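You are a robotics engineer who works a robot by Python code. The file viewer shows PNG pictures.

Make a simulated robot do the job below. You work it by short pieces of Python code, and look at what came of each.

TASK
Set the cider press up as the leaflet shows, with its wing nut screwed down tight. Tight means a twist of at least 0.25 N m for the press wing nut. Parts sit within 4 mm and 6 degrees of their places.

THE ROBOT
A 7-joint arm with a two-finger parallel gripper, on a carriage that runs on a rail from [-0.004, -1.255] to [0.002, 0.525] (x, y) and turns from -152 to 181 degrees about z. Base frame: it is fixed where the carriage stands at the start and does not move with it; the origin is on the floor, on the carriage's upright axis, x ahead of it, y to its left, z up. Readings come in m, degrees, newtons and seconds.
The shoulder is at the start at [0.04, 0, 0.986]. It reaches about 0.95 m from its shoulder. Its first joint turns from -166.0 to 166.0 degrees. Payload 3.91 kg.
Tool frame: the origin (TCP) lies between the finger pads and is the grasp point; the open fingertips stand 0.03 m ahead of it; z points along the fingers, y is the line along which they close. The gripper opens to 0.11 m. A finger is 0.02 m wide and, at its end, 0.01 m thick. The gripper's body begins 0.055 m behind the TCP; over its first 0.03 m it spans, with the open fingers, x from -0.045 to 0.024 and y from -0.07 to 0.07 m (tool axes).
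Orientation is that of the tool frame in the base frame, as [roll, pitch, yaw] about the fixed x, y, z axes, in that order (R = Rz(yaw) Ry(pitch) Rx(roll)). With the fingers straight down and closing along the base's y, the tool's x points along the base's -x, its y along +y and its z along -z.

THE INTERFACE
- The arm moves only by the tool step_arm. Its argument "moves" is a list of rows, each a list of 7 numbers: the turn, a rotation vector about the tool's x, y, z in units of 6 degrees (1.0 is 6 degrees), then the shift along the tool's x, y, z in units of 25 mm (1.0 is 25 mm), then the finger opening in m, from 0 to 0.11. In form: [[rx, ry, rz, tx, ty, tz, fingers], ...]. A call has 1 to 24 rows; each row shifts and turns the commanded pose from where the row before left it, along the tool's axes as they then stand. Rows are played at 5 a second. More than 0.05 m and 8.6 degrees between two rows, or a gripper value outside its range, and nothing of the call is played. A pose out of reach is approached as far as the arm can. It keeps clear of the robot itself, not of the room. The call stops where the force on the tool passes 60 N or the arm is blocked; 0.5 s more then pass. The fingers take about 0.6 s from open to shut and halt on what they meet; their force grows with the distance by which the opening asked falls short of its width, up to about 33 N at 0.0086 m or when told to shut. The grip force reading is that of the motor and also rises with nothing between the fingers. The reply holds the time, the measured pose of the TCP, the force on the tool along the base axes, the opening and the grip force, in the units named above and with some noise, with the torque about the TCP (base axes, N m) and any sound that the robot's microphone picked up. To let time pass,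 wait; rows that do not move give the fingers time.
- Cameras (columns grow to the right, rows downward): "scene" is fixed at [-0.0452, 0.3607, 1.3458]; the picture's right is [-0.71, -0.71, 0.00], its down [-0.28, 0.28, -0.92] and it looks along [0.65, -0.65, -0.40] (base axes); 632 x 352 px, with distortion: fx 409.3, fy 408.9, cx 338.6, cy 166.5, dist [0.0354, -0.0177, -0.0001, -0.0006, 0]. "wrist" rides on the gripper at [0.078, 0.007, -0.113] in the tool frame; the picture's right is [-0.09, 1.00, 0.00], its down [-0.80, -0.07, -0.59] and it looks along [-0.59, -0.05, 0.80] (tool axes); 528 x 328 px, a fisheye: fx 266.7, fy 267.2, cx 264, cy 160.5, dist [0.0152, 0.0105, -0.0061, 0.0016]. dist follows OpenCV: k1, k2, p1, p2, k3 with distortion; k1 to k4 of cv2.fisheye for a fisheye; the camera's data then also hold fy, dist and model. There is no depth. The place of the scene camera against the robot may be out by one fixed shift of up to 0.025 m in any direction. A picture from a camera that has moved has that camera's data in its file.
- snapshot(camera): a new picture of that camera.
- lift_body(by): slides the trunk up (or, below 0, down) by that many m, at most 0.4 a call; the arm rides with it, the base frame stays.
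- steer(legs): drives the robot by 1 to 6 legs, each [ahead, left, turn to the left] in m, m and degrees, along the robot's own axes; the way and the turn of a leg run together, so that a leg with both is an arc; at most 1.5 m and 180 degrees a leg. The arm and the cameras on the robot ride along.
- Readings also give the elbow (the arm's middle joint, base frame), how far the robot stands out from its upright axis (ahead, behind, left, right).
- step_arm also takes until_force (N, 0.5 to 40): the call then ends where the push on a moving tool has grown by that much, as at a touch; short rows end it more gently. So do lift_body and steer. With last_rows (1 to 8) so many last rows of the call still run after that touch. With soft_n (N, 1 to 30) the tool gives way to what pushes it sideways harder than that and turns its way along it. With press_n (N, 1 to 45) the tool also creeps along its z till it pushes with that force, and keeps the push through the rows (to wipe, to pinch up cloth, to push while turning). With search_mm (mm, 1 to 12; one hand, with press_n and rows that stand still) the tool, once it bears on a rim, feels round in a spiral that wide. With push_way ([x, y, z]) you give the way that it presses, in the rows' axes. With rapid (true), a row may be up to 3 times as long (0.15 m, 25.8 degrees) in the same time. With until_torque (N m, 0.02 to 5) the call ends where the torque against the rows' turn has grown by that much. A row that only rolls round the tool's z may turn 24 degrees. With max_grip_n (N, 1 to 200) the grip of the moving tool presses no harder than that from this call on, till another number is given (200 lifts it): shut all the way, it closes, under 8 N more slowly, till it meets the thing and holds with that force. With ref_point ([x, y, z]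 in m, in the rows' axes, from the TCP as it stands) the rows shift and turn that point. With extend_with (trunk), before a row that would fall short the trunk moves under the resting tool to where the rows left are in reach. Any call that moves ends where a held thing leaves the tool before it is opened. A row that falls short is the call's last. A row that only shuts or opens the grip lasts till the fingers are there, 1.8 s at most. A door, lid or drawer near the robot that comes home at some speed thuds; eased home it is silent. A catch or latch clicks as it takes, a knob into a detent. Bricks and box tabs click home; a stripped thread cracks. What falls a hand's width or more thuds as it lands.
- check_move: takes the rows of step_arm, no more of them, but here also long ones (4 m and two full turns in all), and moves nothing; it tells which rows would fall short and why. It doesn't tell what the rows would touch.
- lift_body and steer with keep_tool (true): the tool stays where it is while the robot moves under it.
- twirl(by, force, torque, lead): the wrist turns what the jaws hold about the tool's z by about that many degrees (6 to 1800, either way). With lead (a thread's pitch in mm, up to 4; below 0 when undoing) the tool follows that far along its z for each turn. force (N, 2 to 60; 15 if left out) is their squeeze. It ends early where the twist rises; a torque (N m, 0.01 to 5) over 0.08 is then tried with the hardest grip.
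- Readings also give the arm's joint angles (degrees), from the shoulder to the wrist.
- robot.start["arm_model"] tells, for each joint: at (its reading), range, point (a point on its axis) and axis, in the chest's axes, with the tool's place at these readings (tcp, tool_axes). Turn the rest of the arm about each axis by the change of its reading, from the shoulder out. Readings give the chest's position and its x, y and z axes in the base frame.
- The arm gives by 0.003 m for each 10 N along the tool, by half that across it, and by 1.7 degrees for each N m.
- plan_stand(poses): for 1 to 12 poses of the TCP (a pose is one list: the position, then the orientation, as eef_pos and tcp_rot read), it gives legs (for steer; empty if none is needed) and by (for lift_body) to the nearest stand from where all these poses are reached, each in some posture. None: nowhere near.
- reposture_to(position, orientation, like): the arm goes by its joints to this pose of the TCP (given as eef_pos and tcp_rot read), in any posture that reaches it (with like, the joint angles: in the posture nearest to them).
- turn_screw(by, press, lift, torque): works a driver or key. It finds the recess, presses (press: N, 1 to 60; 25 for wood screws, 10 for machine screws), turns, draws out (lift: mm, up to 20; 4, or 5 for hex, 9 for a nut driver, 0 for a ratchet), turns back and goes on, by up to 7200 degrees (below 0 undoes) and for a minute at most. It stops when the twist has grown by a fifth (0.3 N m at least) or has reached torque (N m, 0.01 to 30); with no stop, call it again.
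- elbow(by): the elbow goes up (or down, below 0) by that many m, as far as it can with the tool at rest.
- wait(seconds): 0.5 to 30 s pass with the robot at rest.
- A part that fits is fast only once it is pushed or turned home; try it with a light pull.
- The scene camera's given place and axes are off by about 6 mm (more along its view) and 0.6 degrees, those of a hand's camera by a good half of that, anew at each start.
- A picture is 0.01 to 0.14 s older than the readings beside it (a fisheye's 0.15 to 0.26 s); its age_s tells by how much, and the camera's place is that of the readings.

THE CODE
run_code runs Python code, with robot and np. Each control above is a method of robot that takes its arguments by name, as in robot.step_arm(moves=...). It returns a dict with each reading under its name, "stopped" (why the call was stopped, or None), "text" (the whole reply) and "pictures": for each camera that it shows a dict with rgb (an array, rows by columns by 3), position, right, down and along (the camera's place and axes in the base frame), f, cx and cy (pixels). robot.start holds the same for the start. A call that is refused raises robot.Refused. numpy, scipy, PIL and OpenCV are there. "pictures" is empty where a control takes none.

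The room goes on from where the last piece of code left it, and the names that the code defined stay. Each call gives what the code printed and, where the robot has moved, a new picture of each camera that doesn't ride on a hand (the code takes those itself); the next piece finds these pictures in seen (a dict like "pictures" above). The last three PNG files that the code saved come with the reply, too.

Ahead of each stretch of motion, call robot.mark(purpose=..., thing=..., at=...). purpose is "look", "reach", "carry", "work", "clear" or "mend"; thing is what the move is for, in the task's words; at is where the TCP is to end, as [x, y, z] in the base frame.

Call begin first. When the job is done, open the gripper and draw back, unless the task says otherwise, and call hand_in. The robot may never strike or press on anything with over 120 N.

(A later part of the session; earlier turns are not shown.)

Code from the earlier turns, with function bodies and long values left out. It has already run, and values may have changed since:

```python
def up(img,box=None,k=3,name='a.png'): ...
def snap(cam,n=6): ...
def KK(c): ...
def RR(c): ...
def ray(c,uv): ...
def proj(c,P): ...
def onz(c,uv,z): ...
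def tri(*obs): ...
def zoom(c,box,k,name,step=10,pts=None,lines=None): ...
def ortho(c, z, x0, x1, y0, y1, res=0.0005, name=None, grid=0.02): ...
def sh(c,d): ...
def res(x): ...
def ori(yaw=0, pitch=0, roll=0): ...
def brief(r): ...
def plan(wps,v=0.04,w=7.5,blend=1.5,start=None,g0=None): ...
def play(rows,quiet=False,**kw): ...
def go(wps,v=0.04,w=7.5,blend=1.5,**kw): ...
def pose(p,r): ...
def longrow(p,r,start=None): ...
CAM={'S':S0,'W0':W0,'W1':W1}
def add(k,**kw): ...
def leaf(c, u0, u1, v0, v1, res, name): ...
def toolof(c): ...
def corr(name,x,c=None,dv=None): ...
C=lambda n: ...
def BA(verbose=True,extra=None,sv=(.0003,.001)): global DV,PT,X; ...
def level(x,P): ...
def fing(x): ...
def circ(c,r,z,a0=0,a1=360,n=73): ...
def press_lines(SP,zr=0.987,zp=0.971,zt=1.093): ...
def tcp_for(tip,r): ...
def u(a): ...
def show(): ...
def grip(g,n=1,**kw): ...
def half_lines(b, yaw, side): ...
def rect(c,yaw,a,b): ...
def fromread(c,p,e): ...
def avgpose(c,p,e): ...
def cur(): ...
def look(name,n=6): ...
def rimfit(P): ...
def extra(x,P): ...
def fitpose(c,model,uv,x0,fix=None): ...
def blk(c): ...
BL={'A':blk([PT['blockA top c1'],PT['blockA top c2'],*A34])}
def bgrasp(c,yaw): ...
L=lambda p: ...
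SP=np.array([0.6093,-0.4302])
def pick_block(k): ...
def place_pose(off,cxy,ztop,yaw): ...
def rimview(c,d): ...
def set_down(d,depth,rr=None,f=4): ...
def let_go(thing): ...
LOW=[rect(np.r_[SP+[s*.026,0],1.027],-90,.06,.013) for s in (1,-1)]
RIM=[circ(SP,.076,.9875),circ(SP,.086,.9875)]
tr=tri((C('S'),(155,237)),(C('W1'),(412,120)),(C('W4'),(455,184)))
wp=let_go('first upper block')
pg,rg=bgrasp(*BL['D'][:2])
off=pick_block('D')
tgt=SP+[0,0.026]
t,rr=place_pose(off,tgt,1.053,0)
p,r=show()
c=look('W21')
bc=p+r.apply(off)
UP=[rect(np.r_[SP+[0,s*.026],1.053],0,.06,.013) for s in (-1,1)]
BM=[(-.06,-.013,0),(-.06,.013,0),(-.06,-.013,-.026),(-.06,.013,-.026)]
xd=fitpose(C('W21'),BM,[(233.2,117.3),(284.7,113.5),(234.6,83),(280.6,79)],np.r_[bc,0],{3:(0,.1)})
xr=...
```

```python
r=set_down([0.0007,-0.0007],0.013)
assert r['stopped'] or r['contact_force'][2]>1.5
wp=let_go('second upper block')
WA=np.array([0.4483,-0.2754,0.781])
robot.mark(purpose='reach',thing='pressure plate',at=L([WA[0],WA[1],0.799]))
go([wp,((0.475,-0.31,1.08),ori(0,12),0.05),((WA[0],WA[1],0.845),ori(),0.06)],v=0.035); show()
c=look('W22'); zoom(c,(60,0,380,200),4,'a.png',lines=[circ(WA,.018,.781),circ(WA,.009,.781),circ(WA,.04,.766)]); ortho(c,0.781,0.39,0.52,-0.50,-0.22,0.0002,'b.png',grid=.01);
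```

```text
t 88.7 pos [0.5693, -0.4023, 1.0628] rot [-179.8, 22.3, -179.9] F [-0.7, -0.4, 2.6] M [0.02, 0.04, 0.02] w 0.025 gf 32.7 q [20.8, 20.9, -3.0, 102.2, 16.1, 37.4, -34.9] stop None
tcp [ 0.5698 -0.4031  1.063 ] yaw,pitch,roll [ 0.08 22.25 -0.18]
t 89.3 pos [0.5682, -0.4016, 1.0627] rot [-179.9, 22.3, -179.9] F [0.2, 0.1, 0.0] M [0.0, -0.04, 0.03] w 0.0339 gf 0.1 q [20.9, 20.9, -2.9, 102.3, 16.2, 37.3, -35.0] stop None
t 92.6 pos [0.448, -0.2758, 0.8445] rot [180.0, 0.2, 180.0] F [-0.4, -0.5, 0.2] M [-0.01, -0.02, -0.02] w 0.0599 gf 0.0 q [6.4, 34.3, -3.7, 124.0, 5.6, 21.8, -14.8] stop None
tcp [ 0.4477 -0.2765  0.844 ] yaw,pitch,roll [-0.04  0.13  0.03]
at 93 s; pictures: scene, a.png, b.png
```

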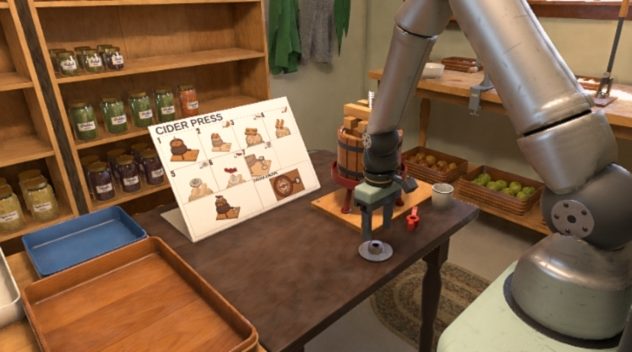

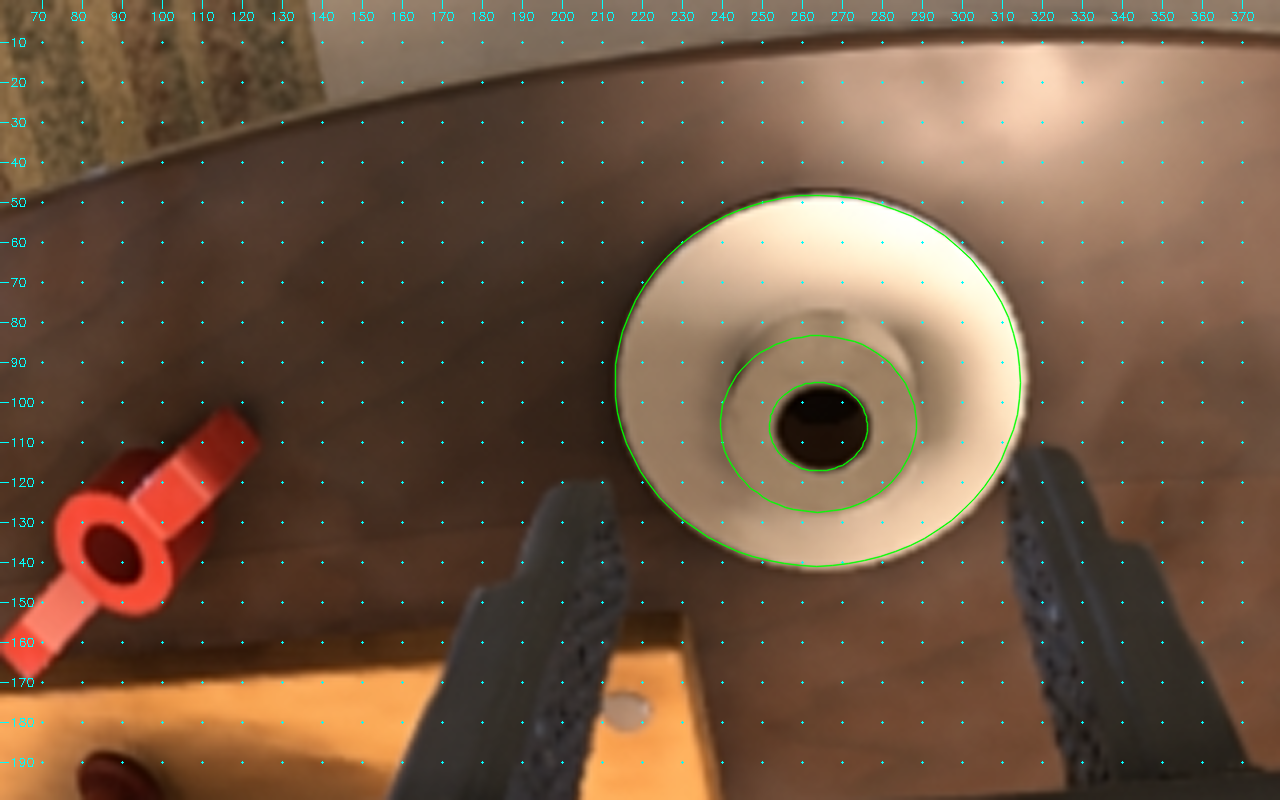

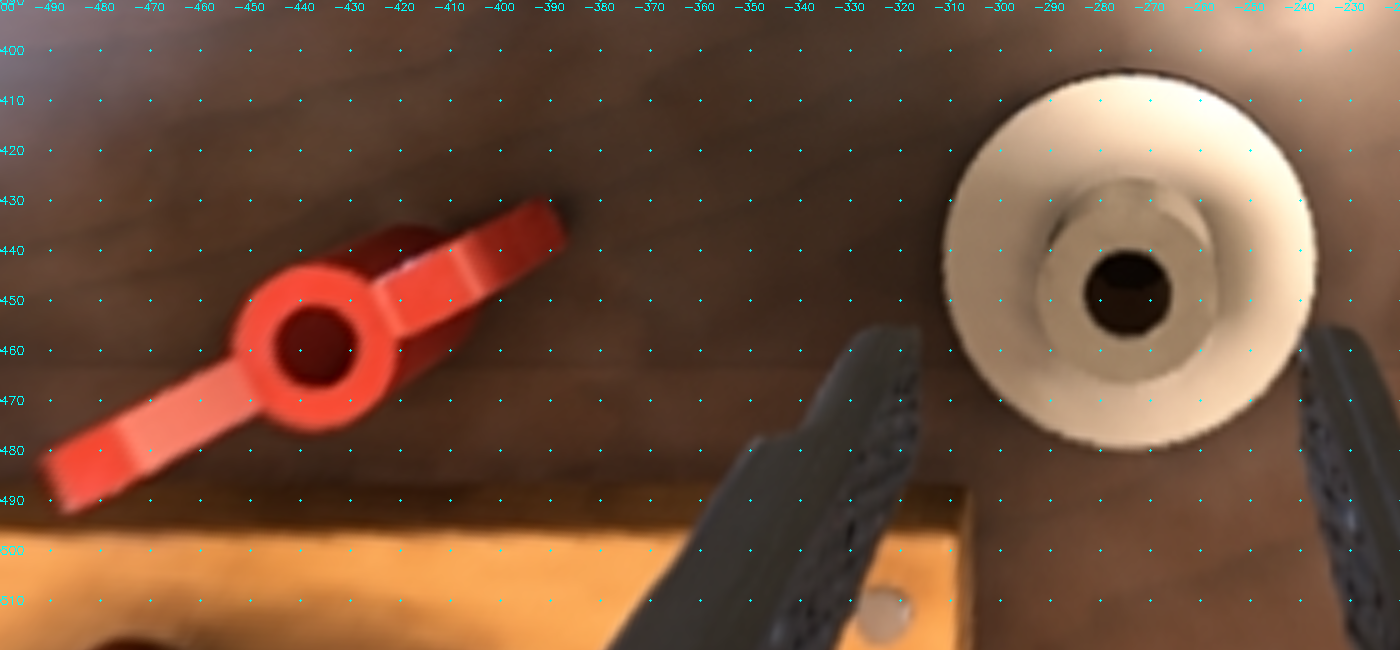

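```python
WA=np.array([0.4486,-0.2748,0.781])
go([((WA[0],WA[1],0.7995),ori(),0.05)],v=0.016); r=grip(0); G=show(); assert 0.031<r['gripper_width']<0.038
c=look('W23'); zoom(c,(180,60,350,200),6,'a.png')
robot.mark(purpose='carry',thing='pressure plate',at=L([SP[0],SP[1],1.093]))
go([(G[0]+[0,0,0.04],G[1],0,0.025),((0.49,-0.315,1.10),ori()),((0.555,-0.378,1.152),ori(),0,0.03),((SP[0],SP[1],1.141),ori(),0,0.022)],v=0.038); p,r=show()
c=look('W24',10); zoom(c,(150,0,390,210),5,'b.png',lines=RIM+UP); CAM['S24']=snap('scene',10); zoom(C('S24'),(340,60,400,130),16,'c.png');
```

```text
t 93.8 pos [0.4499, -0.2736, 0.801] rot [180.0, 0.1, 179.9] F [-0.3, 1.0, -0.6] M [-0.02, 0.04, 0.01] w 0.0508 gf 0.1 q [6.8, 40.6, -2.7, 122.8, 6.1, 16.8, -14.9] stop None
t 95.1 pos [0.4499, -0.2737, 0.801] rot [179.9, -0.1, 179.9] F [-0.8, -0.1, 3.6] M [0.12, 0.07, 0.1] w 0.0356 gf 33.1 q [6.9, 40.6, -2.6, 122.7, 6.1, 16.9, -15.0] stop None
tcp [ 0.4493 -0.2744  0.8009] yaw,pitch,roll [-0.1  -0.13  0.1 ]
t 99.2 pos [0.6107, -0.4285, 1.1404] rot [-179.7, 0.0, -180.0] F [0.2, 0.0, -4.2] M [0.01, -0.04, 0.03] w 0.0356 gf 33.2 q [16.3, 35.4, -8.2, 63.7, 4.5, 81.0, -23.9] stop None
tcp [ 0.611  -0.4283  1.1404] yaw,pitch,roll [ 0.   -0.02 -0.25]
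at 99 s; pictures: scene, a.png, b.png, c.png
```

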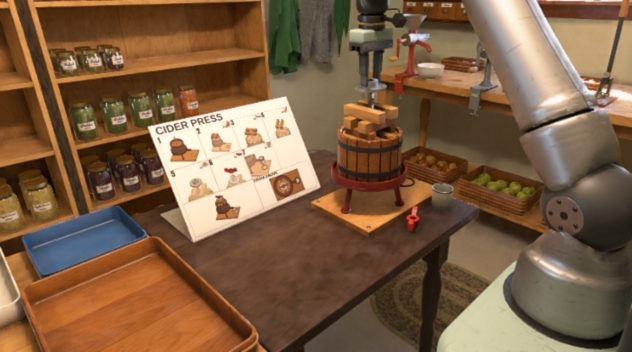

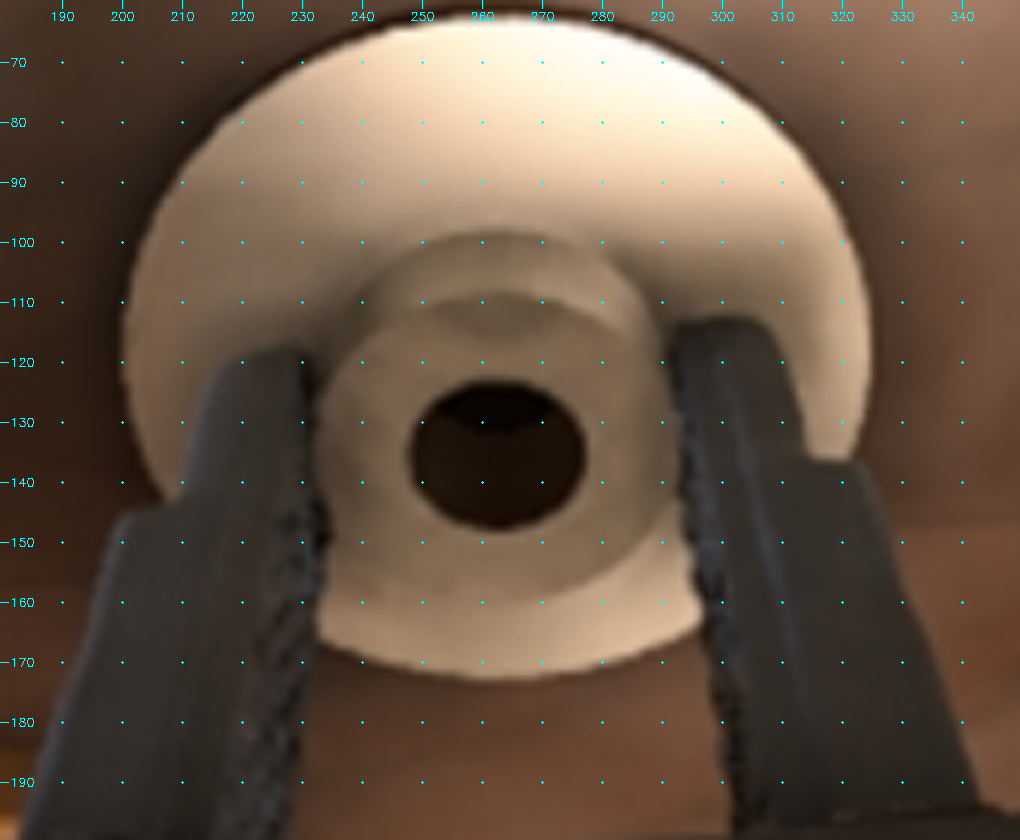

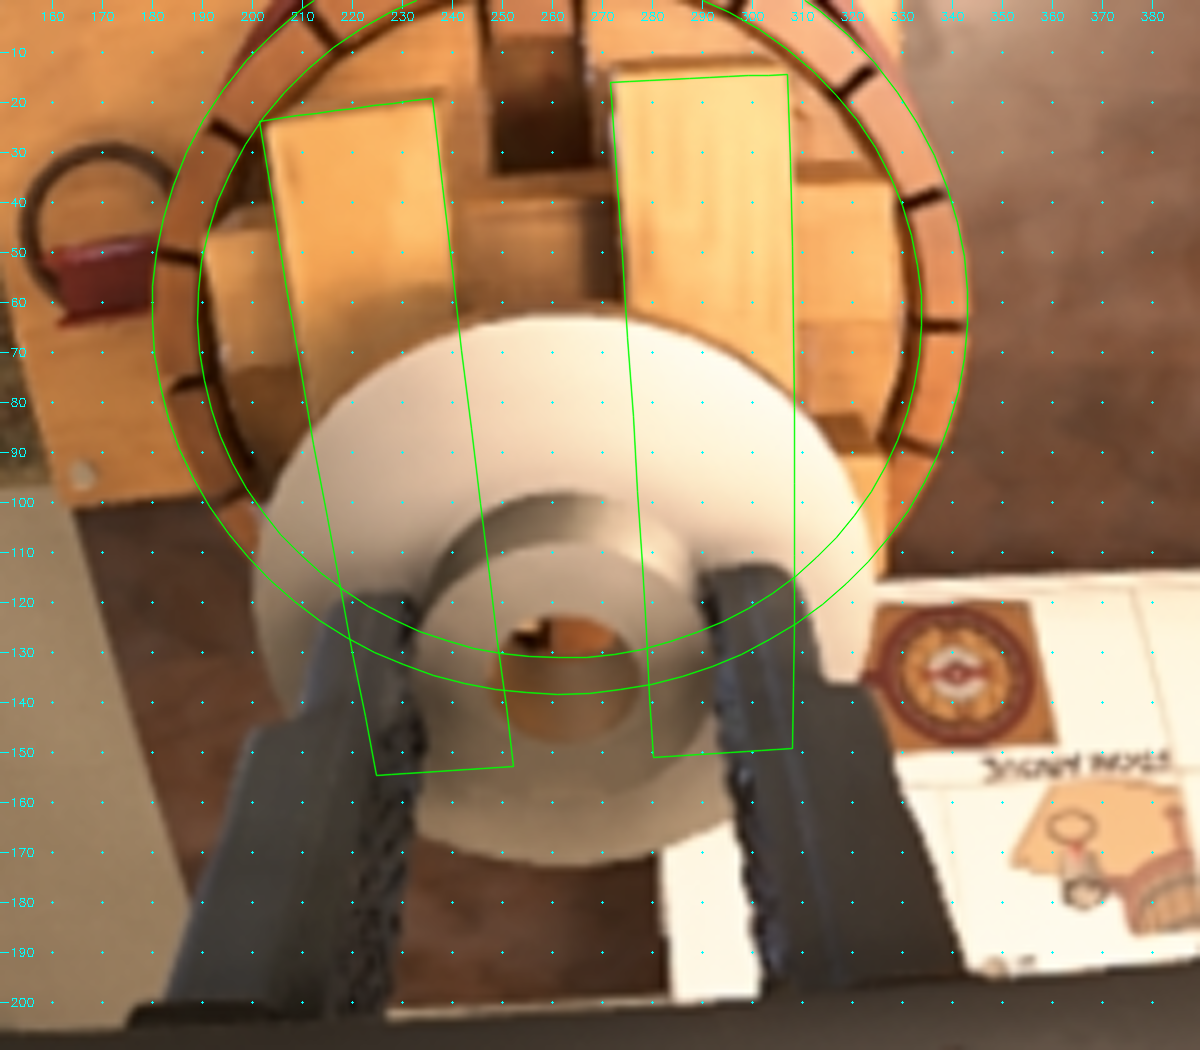

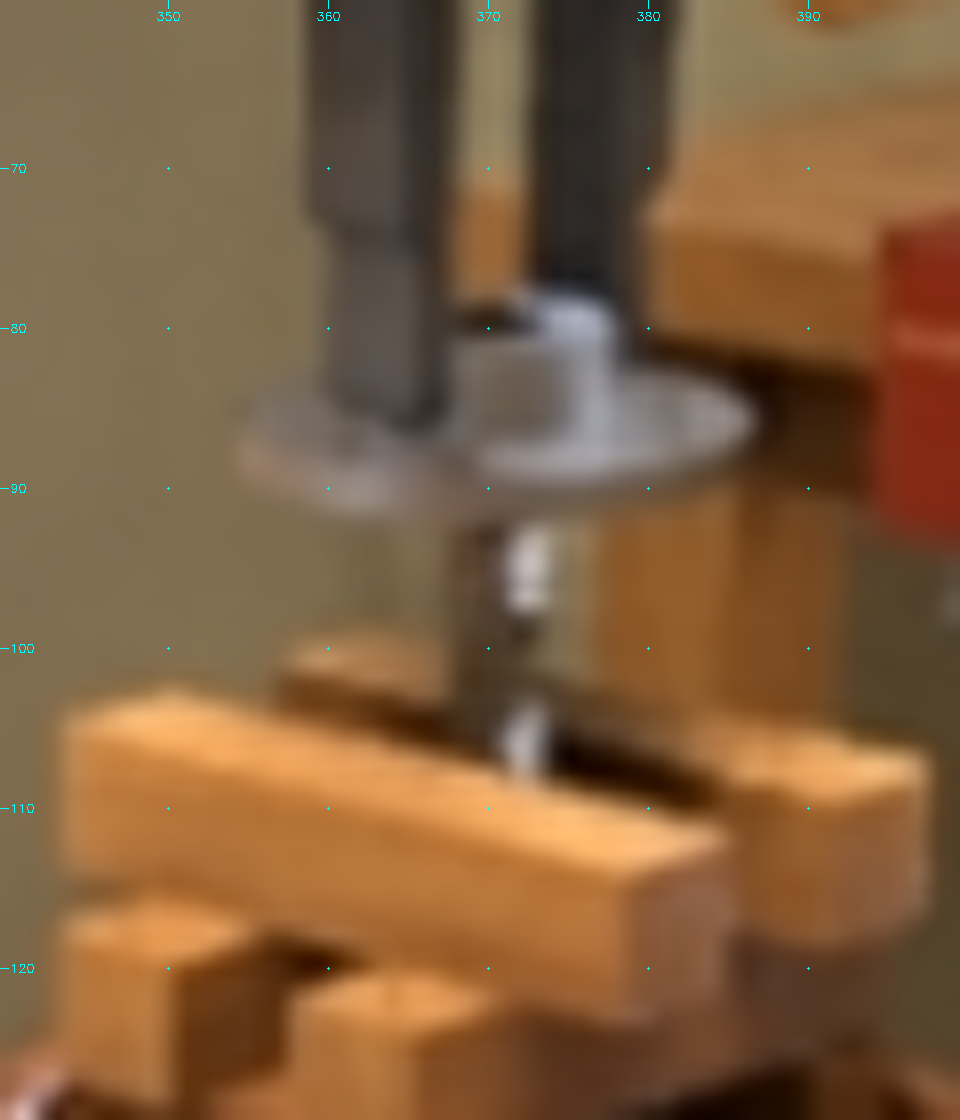

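```python
c=C('W24')
def rimview(c,d,fix=None): return fitpose(c,[0.0811*u(a) for a in d],list(d.values()),np.r_[SP,.9872,0],fix)
g24={210:(213.5,6.5),230:(195,26),250:(185.3,51),270:(188.5,76.5),290:(196,99),130:(321,16),110:(334.5,39.3),90:(338,64.8),70:(333,89)}
xr=rimview(c,g24); xr=rimview(c,g24,{2:(.9872,.0003)})
for z in (1.120,1.121,1.122): print(onz(c,(262.6,135.7),z))
print('flange',onz(c,[(264,62.3),(263.5,172.8),(200.2,118),(325,118)],1.1065))
print('in W23',onz(C('W23'),(262.6,135.7),0.781)-G[0])
print('scene',proj(C('S'),[[*SP,1.106],[0.611,-0.4283,1.106],[*SP,1.075]]))
im=CAM['S24']['rgb'].astype(float)
for v in (85,86,87,88): print(v,im[v,351:359,2].round(),im[v,382:391,2].round())
for v in (94,99,100,101): print(v,im[v,364:378,1].round())
```

```text
fit [ 0.6103 -0.4298  0.9852  0.0574] res px [ 0.4 -0.7  0.3  0.6  1.   0.3 -1.6 -0.   0.   0.  -0.4 -0.1 -0.2  0.   0.3 -0.   0.1 -0.1]
fit [ 0.6101 -0.4298  0.9864  0.0569] res px [ 0.2 -0.8  0.1  0.5  0.7  0.4 -1.9  0.1 -0.2  0.3 -0.1 -0.2  0.2 -0.   0.7  0.1  0.4  0.1 -0.8]
[[ 0.6106 -0.4284  1.12  ]]
[[ 0.61   -0.4284  1.121 ]]
[[ 0.6094 -0.4283  1.122 ]]
flange [[ 0.5698 -0.4243  1.1065]
 [ 0.6502 -0.4311  1.1065]
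 [ 0.602  -0.4679  1.1065]
 [ 0.6084 -0.3883  1.1065]]
in W23 [[-0.0007  0.0001 -0.0199]]
scene [[371.1627  86.28  ]
 [370.1606  86.2931]
 [370.7679  98.3083]]
85 [81. 81. 81. 80. 84. 95. 98. 97.] [113. 129. 129. 119.  81.  27.   5.   9.  10.]
86 [ 81.  81.  80.  83.  91. 100. 101.  99.] [115. 130. 131. 127.  98.  36.   8.  12.  13.]
87 [ 81.  81.  80.  85.  97. 100. 100.  99.] [116. 123. 118. 100.  62.  21.  11.  14.  15.]
88 [ 81.  81.  80.  85. 101. 103. 102. 103.] [102.  93.  81.  58.  33.  17.  13.  14.  13.]
94 [101. 106. 105.  96.  75.  66.  64.  92. 158. 179. 139. 119. 118. 100.]
99 [104. 100.  98.  90.  75.  64.  62.  61.  51.  71.  99. 105. 103.  91.]
100 [114. 109. 105.  95.  73.  59.  58.  59.  59.  81. 103. 107. 102.  90.]
101 [116. 112. 107.  96.  70.  56.  57.  62.  69.  87. 101. 106. 104.  92.]
at 99 s; pictures: none, as the robot has not moved
```

```python
p,r=cur(); t=p+[0.0001,-0.0013,0]
r=go([(t+[0,0,-0.003],ori()),(t+[0,0,-0.049],ori())],v=0.005,blend=0.7,until_force=5); show()
c=look('W25'); zoom(c,(150,0,390,210),5,'b.png',lines=RIM+UP); zoom(snap('scene'),(340,60,400,130),14,'c.png');
```

```text
t 102.0 pos [0.6098, -0.4286, 1.0951] rot [-179.8, 0.0, -180.0] F [0.9, 0.2, -2.1] M [0.03, 0.02, 0.03] w 0.0356 gf 32.7 q [16.4, 36.4, -8.0, 69.3, 4.7, 74.5, -24.2] stop stopped in row 11: the force on the tool changed by as much as was asked; the commanded pose now lies on the row's line, as far along as the tool got
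tcp [ 0.6104 -0.4295  1.0949] yaw,pitch,roll [ 0.04  0.01 -0.21]
at 102 s; pictures: scene, b.png, c.png
```

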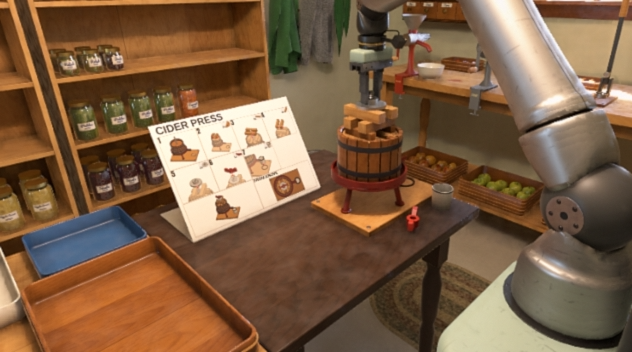

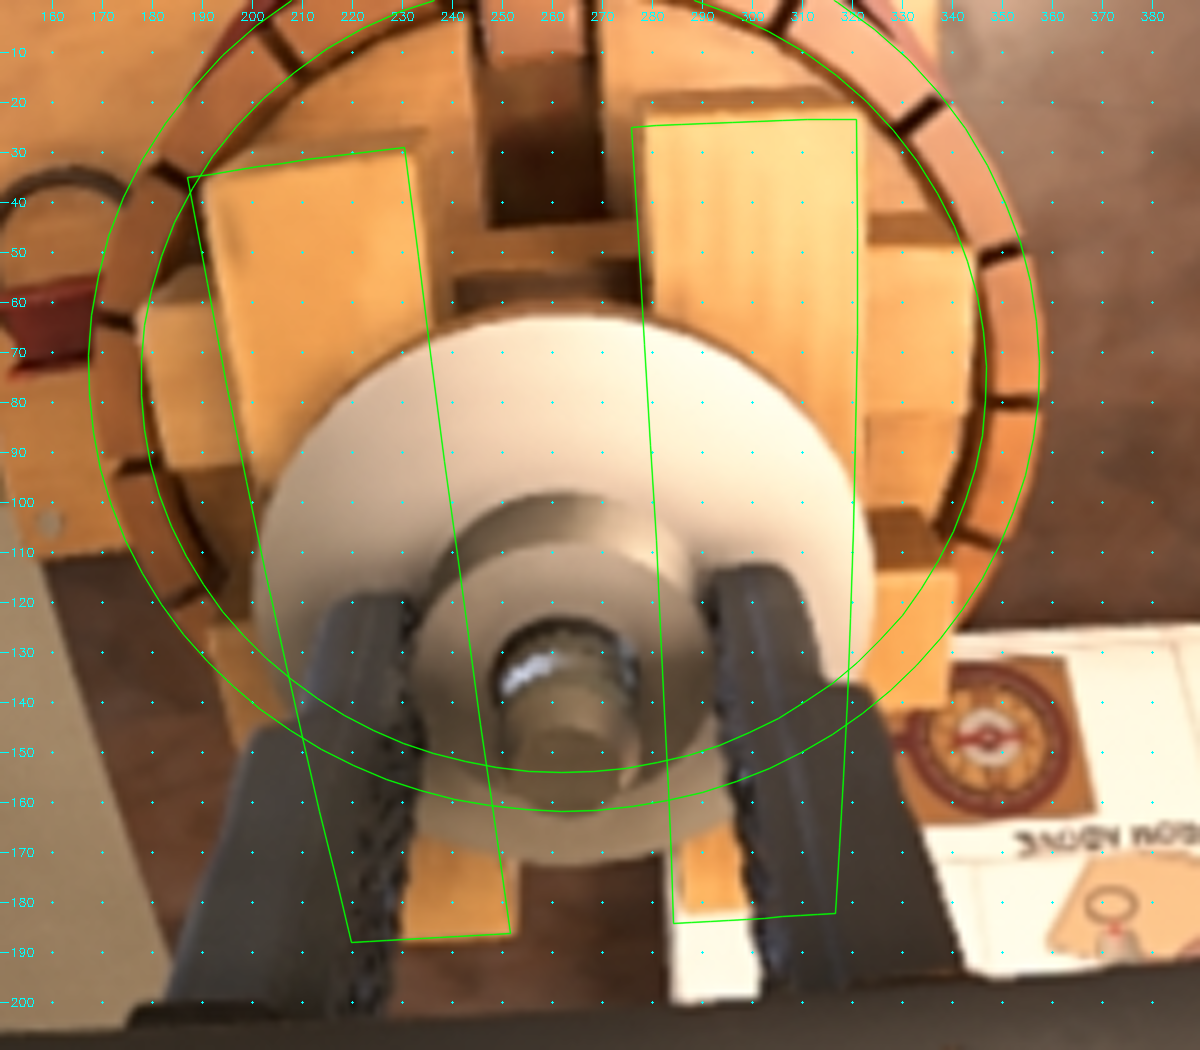

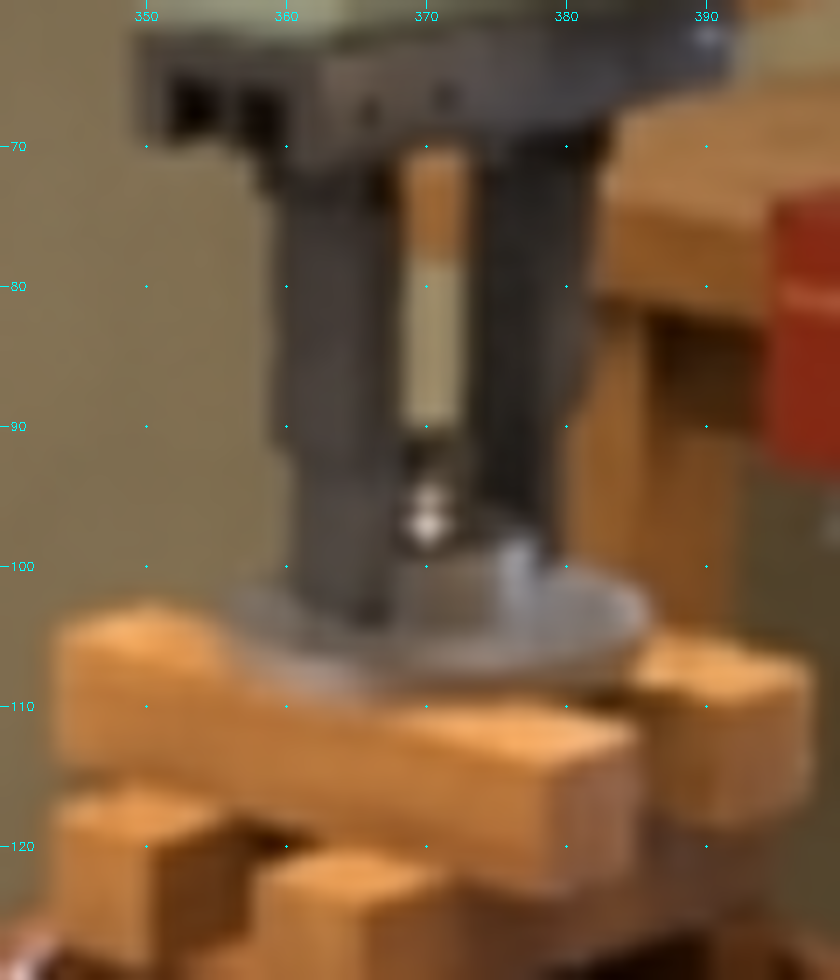

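```python
c=C('W25'); print('spindle top',[onz(c,(262.7,152.5),z)[0] for z in (1.090,1.092,1.094)])
NU=np.array([0.4585,-0.4371]); wy=-62
def wing(c,z0,yaw,prof=((.017,.022),(.038,.032),(.045,.032),(.045,.008),(.017,.002))):
    out=[circ(c,.0168,z0+.022),circ(c,.0085,z0+.022),circ(c,.0168,z0)]
    for s in (1,-1):
        for t in (1,-1): out.append(np.array([np.r_[c[:2],z0+h]+s*a*u(yaw)+t*.006*u(yaw+90) for a,h in prof]))
    return out
zoom(C('W22'),(45,85,145,185),10,'a.png',lines=wing(NU,.76,wy))
zoom(C('S'),(320,140,460,240),9,'b.png',lines=wing(NU,.76,wy)+[circ(SP,.104,.885),circ(SP,.104,.865)])
leaf(C('W2'),0.13,0.19,0.135,0.18,0.00005,'c.png');
```

```text
spindle top [array([ 0.6113, -0.4295,  1.09  ]), array([ 0.6099, -0.4294,  1.092 ]), array([ 0.6085, -0.4293,  1.094 ])]
at 102 s; pictures: a.png, b.png, c.png
```

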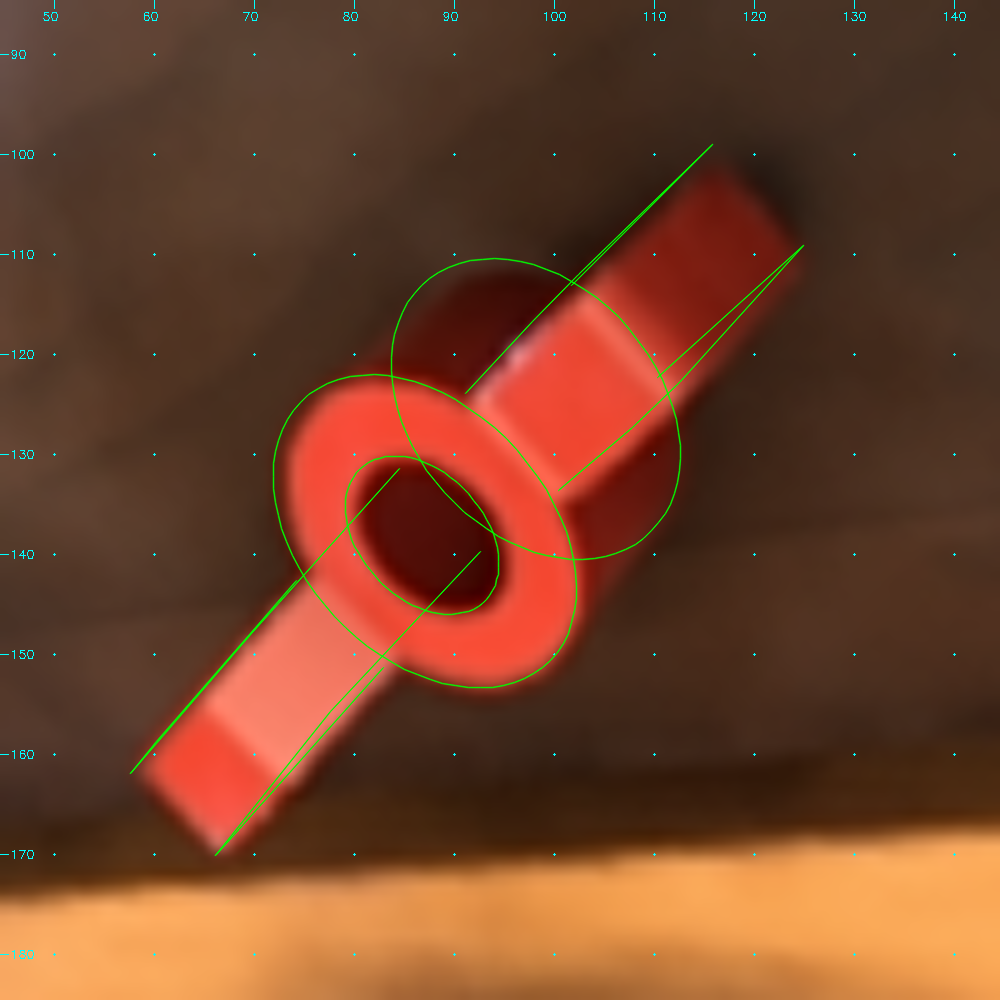

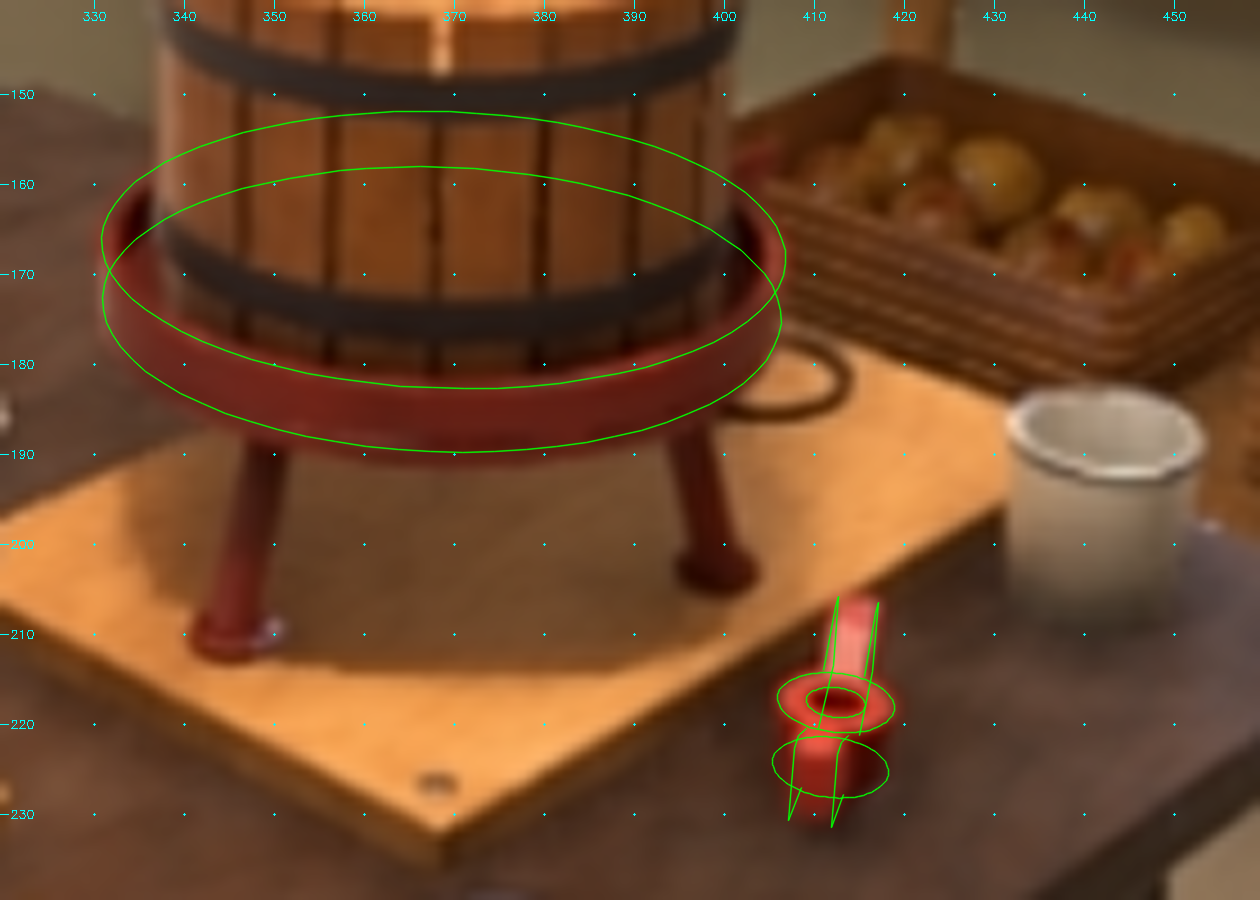

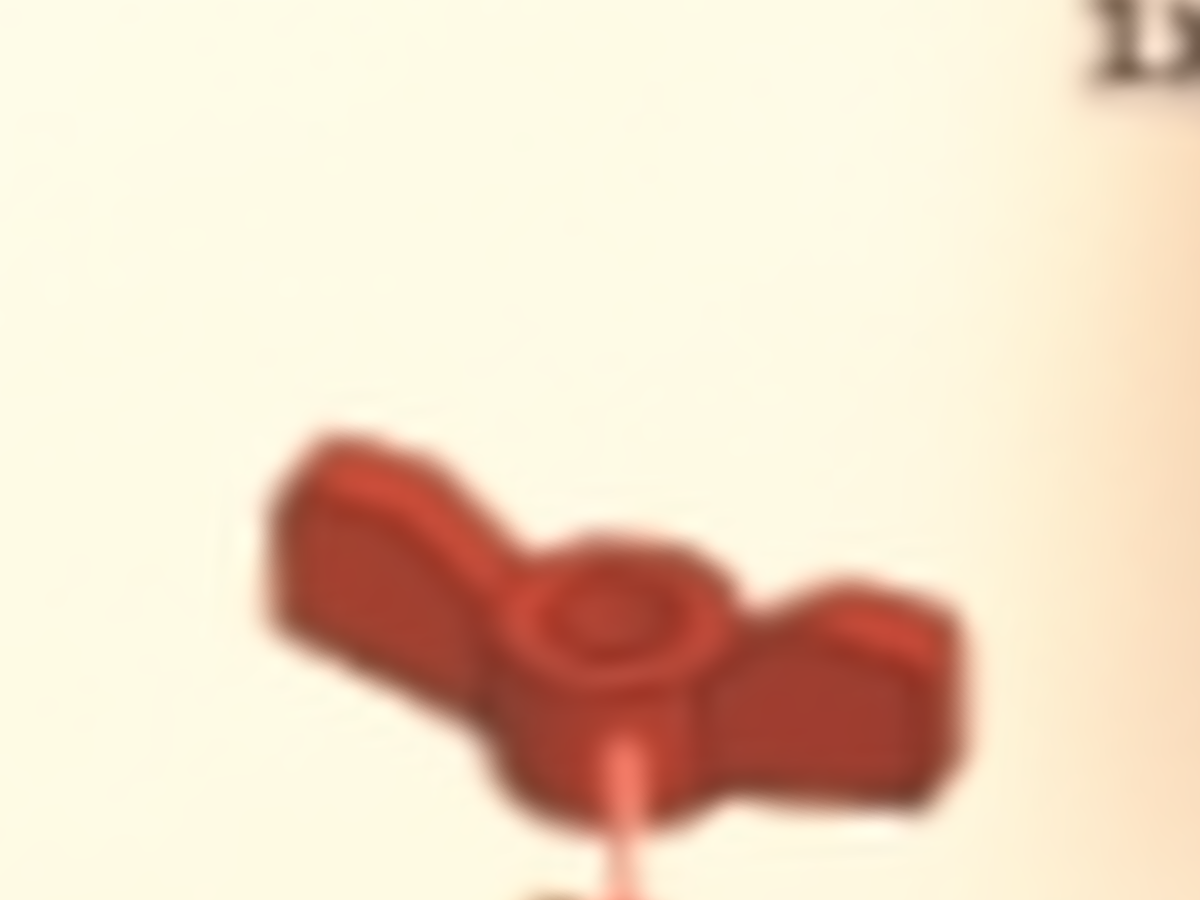

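```python
p,r=cur(); SPT=np.array([0.6099,-0.4295])
robot.mark(purpose='clear',thing='pressure plate',at=L(p+[0,0,0.04])); grip(0.048)
NU=np.array([0.4585,-0.4366]); rn=ori(28,20); tip=np.r_[NU,0.773]+0.003*u(28); pn=tcp_for(tip,rn); print(pn)
robot.mark(purpose='reach',thing='press wing nut',at=L(pn))
go([(p+[0,0,0.04],r,0.055,0.02),((0.47,-0.44,1.12),ori(16,12),0.08),((0.435,-0.448,1.0),rn,0.1),(pn+rn.apply([0,0,-0.045]),rn,0.1)],v=0.035); show()
c=look('W26'); zoom(c,(150,20,390,190),6,'a.png',lines=wing(NU,.76,wy)); ortho(c,0.782,0.40,0.52,-0.50,-0.37,0.00015,'b.png',grid=.01);
```

```text
t 102.5 pos [0.6099, -0.4286, 1.0953] rot [-179.8, 0.0, -180.0] F [-0.2, -0.8, 0.0] M [0.01, -0.02, -0.02] w 0.0474 gf 0.0 q [16.4, 36.4, -8.0, 69.3, 4.7, 74.5, -24.3] stop None
[ 0.4521 -0.44    0.8012]
t 106.1 pos [0.4374, -0.4453, 0.8429] rot [179.5, 19.9, -152.3] F [-1.2, 0.2, -0.2] M [0.0, 0.03, -0.02] w 0.0996 gf 0.1 q [47.4, 38.2, 10.2, 120.0, 40.5, 19.3, -105.8] stop None
tcp [ 0.438  -0.4459  0.8423] yaw,pitch,roll [27.7  19.93  0.48]
at 106 s; pictures: scene, a.png, b.png
```

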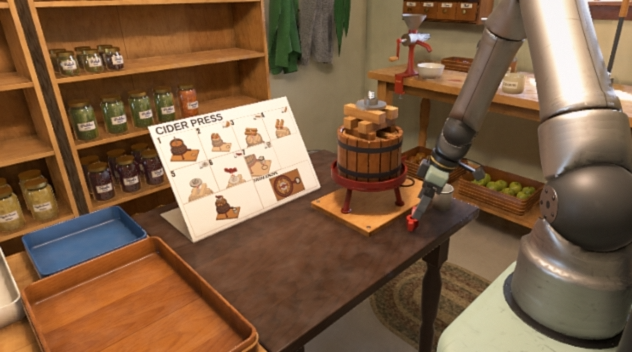

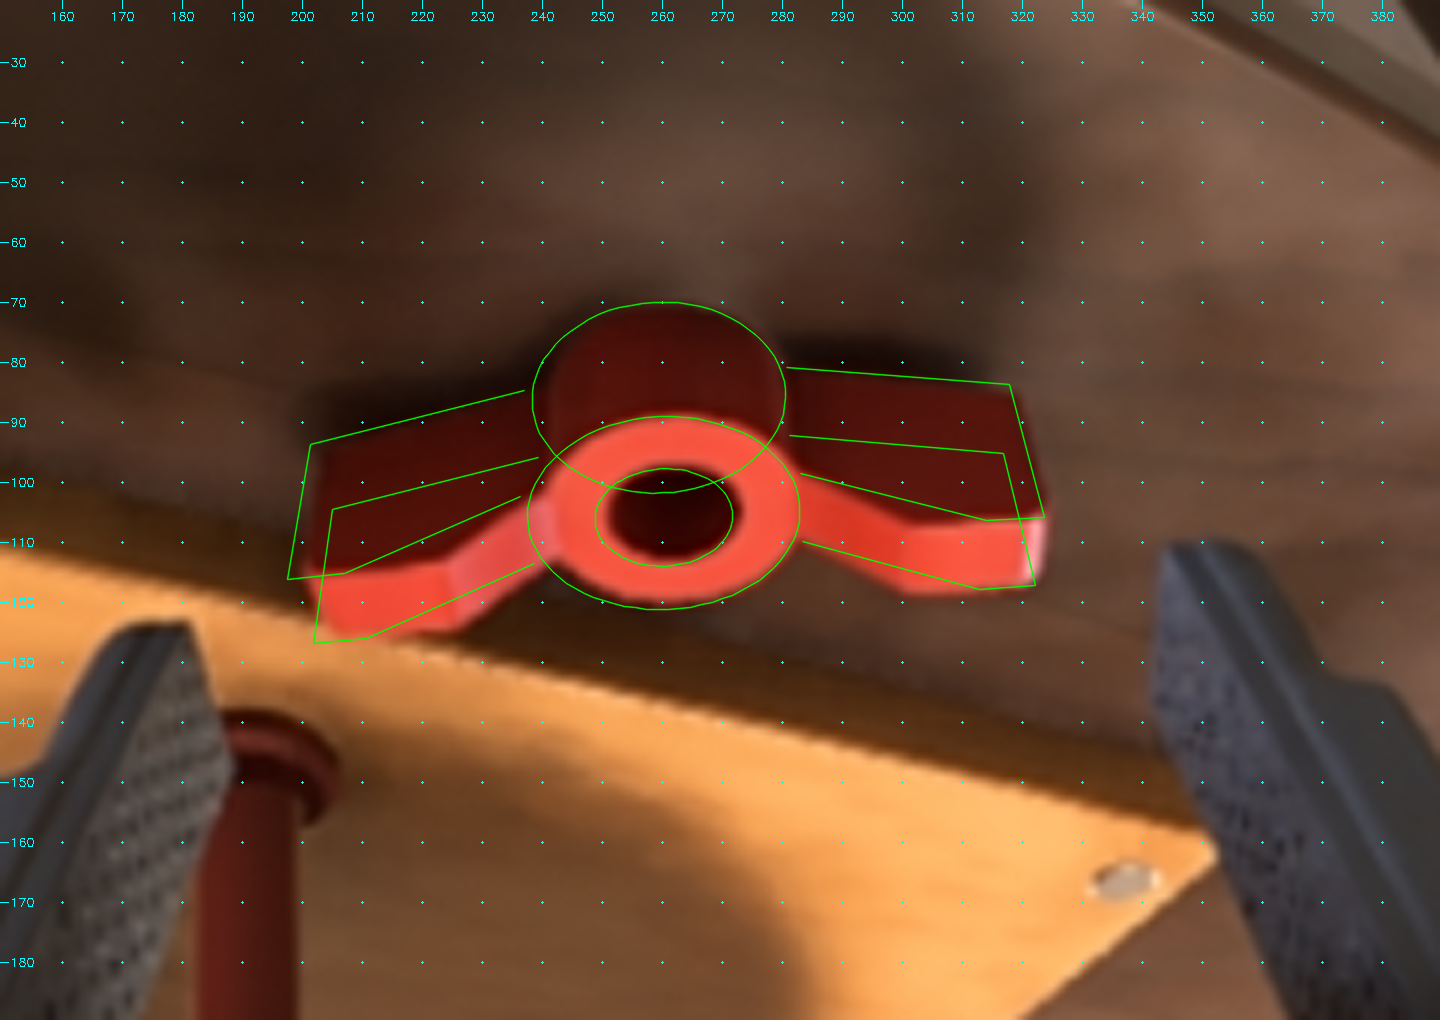

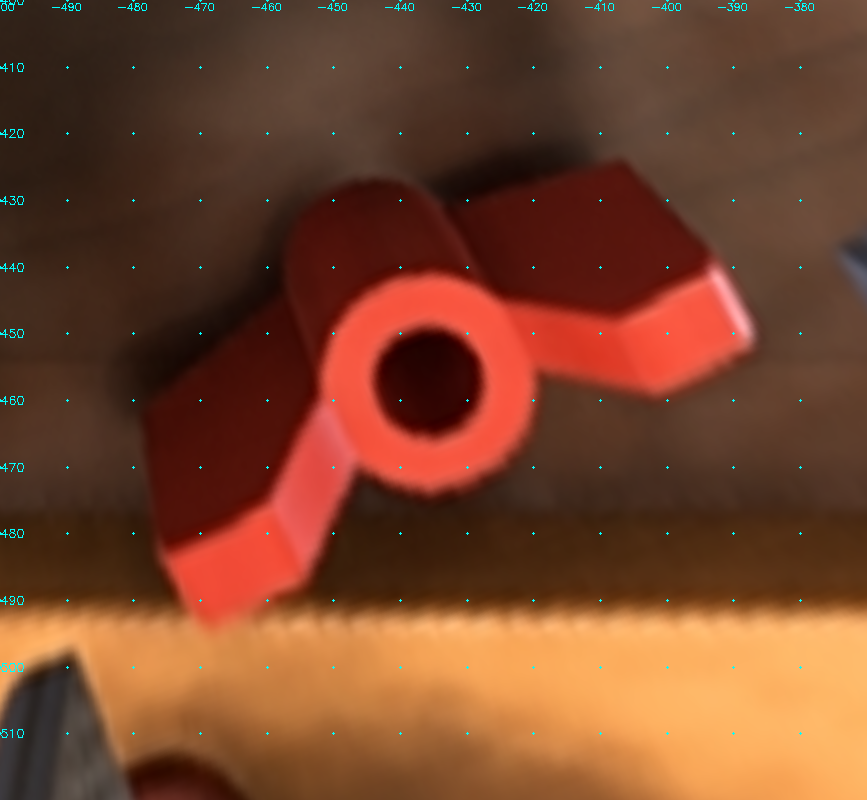

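```python
NU=np.array([0.4578,-0.4358]); rn=ori(27.4,20); tip=np.r_[NU,0.7725]+0.003*u(28); pn=tcp_for(tip,rn)
r=go([(pn,rn,0.1)],v=0.014); assert np.linalg.norm(r['contact_force'])<4
r=grip(0); GN=show()
c=look('W27'); zoom(c,(150,40,390,210),6,'a.png',lines=wing(NU,.76,-62.6));
```

```text
t 107.6 pos [0.4517, -0.4402, 0.8011] rot [-180.0, 20.2, -152.5] F [0.2, -0.4, -0.5] M [0.03, -0.01, 0.02] w 0.0996 gf 0.0 q [48.7, 44.8, 13.7, 117.9, 41.9, 13.5, -107.7] stop None
t 108.5 pos [0.4511, -0.4412, 0.8022] rot [-179.9, 20.2, -152.5] F [-0.4, -0.5, -0.9] M [-0.02, -0.06, 0.0] w 0.0894 gf 33.5 q [48.7, 44.8, 13.7, 117.8, 41.9, 13.5, -107.7] stop None
tcp [ 0.4517 -0.4416  0.8018] yaw,pitch,roll [27.48 20.18 -0.02]
at 109 s; pictures: scene, a.png
```

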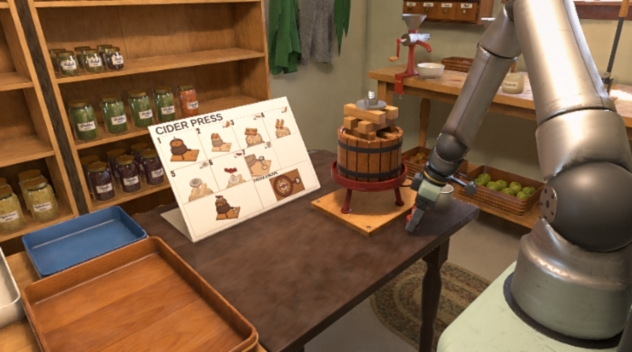

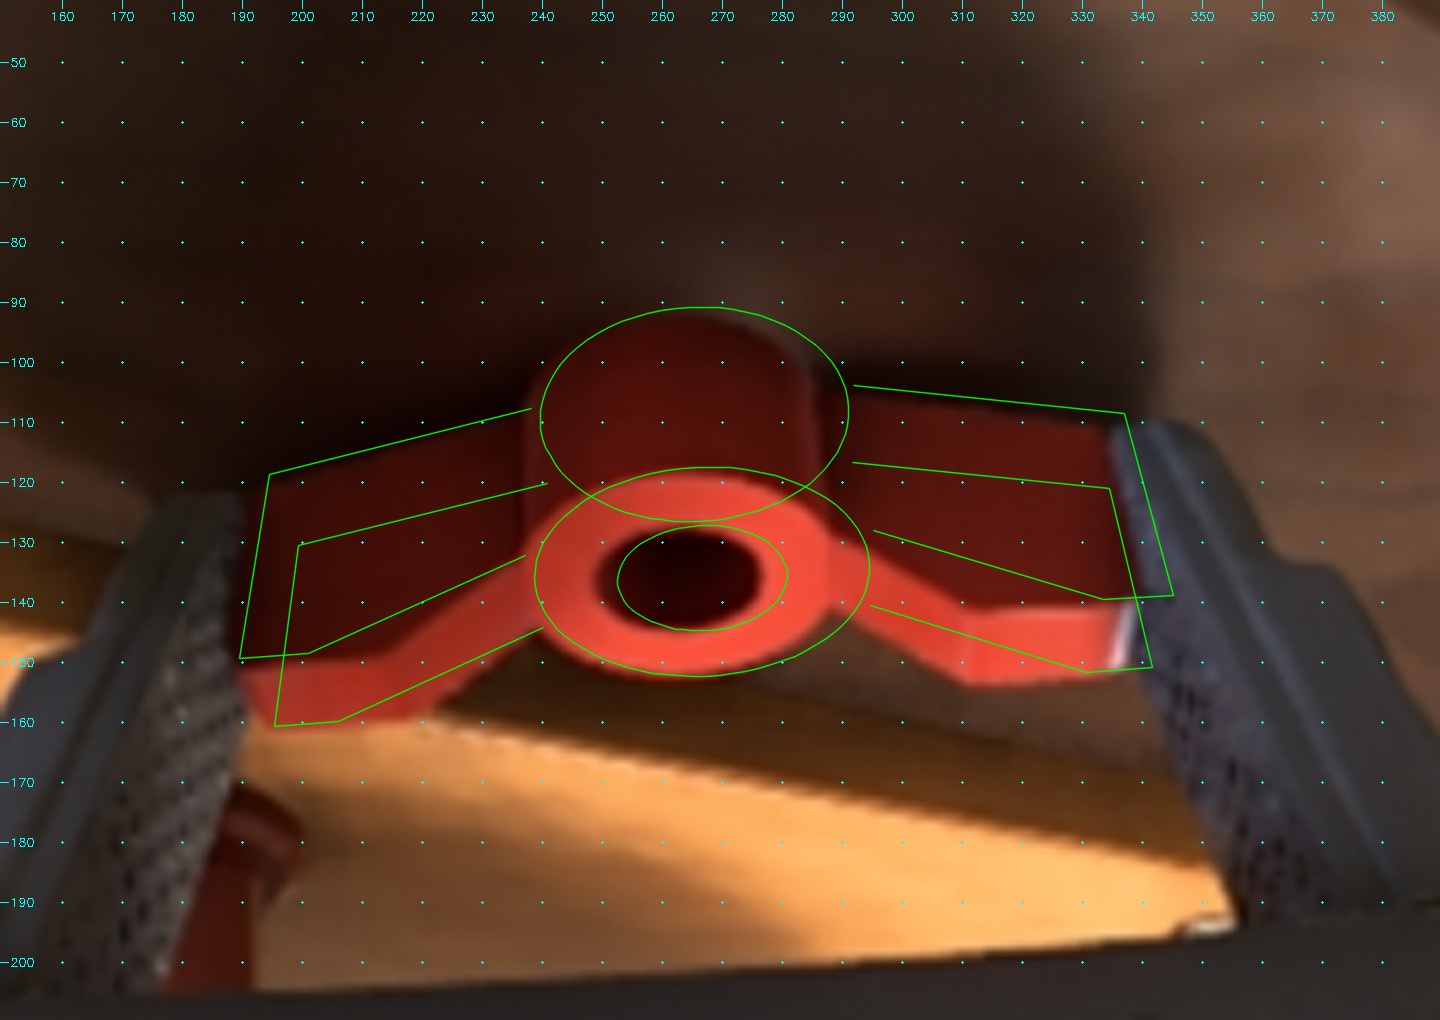

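```python
nb=onz(C('W27'),(262.7,136.4),0.782)[0]-[0,0,0.022]; offn=GN[1].inv().apply(nb-GN[0]); print(nb,offn)
rn=GN[1]; t=np.r_[SPT,1.092+0.02]-rn.apply(offn)
robot.mark(purpose='carry',thing='press wing nut',at=L(t-[0,0,0.025]))
go([(GN[0]+[-0.012,-0.004,0.04],rn,0,0.022),((0.445,-0.441,1.07),rn),((0.52,-0.437,1.162),rn,0,0.032),(t,rn,0,0.022)],v=0.038); p,r=show()
c=look('W28',10); zoom(c,(170,20,360,180),7,'a.png',lines=[circ(SPT,.008,1.092),circ(SPT,.018,1.0745)]); CAM['S28']=snap('scene',12); zoom(C('S28'),(345,60,400,115),18,'c.png'); print(p+r.apply(offn))
```

```text
[ 0.4588 -0.4379  0.76  ] [ 0.007  -0.      0.0419]
t 112.3 pos [0.6021, -0.4307, 1.1553] rot [-180.0, 20.1, -152.6] F [0.2, -0.5, -2.1] M [-0.03, 0.0, -0.01] w 0.0894 gf 33.3 q [27.3, 26.5, 0.4, 77.7, 17.8, 64.9, -60.7] stop None
tcp [ 0.6023 -0.4315  1.1547] yaw,pitch,roll [27.34 20.07  0.01]
[ 0.6092 -0.4279  1.1129]
at 112 s; pictures: scene, a.png, c.png
```

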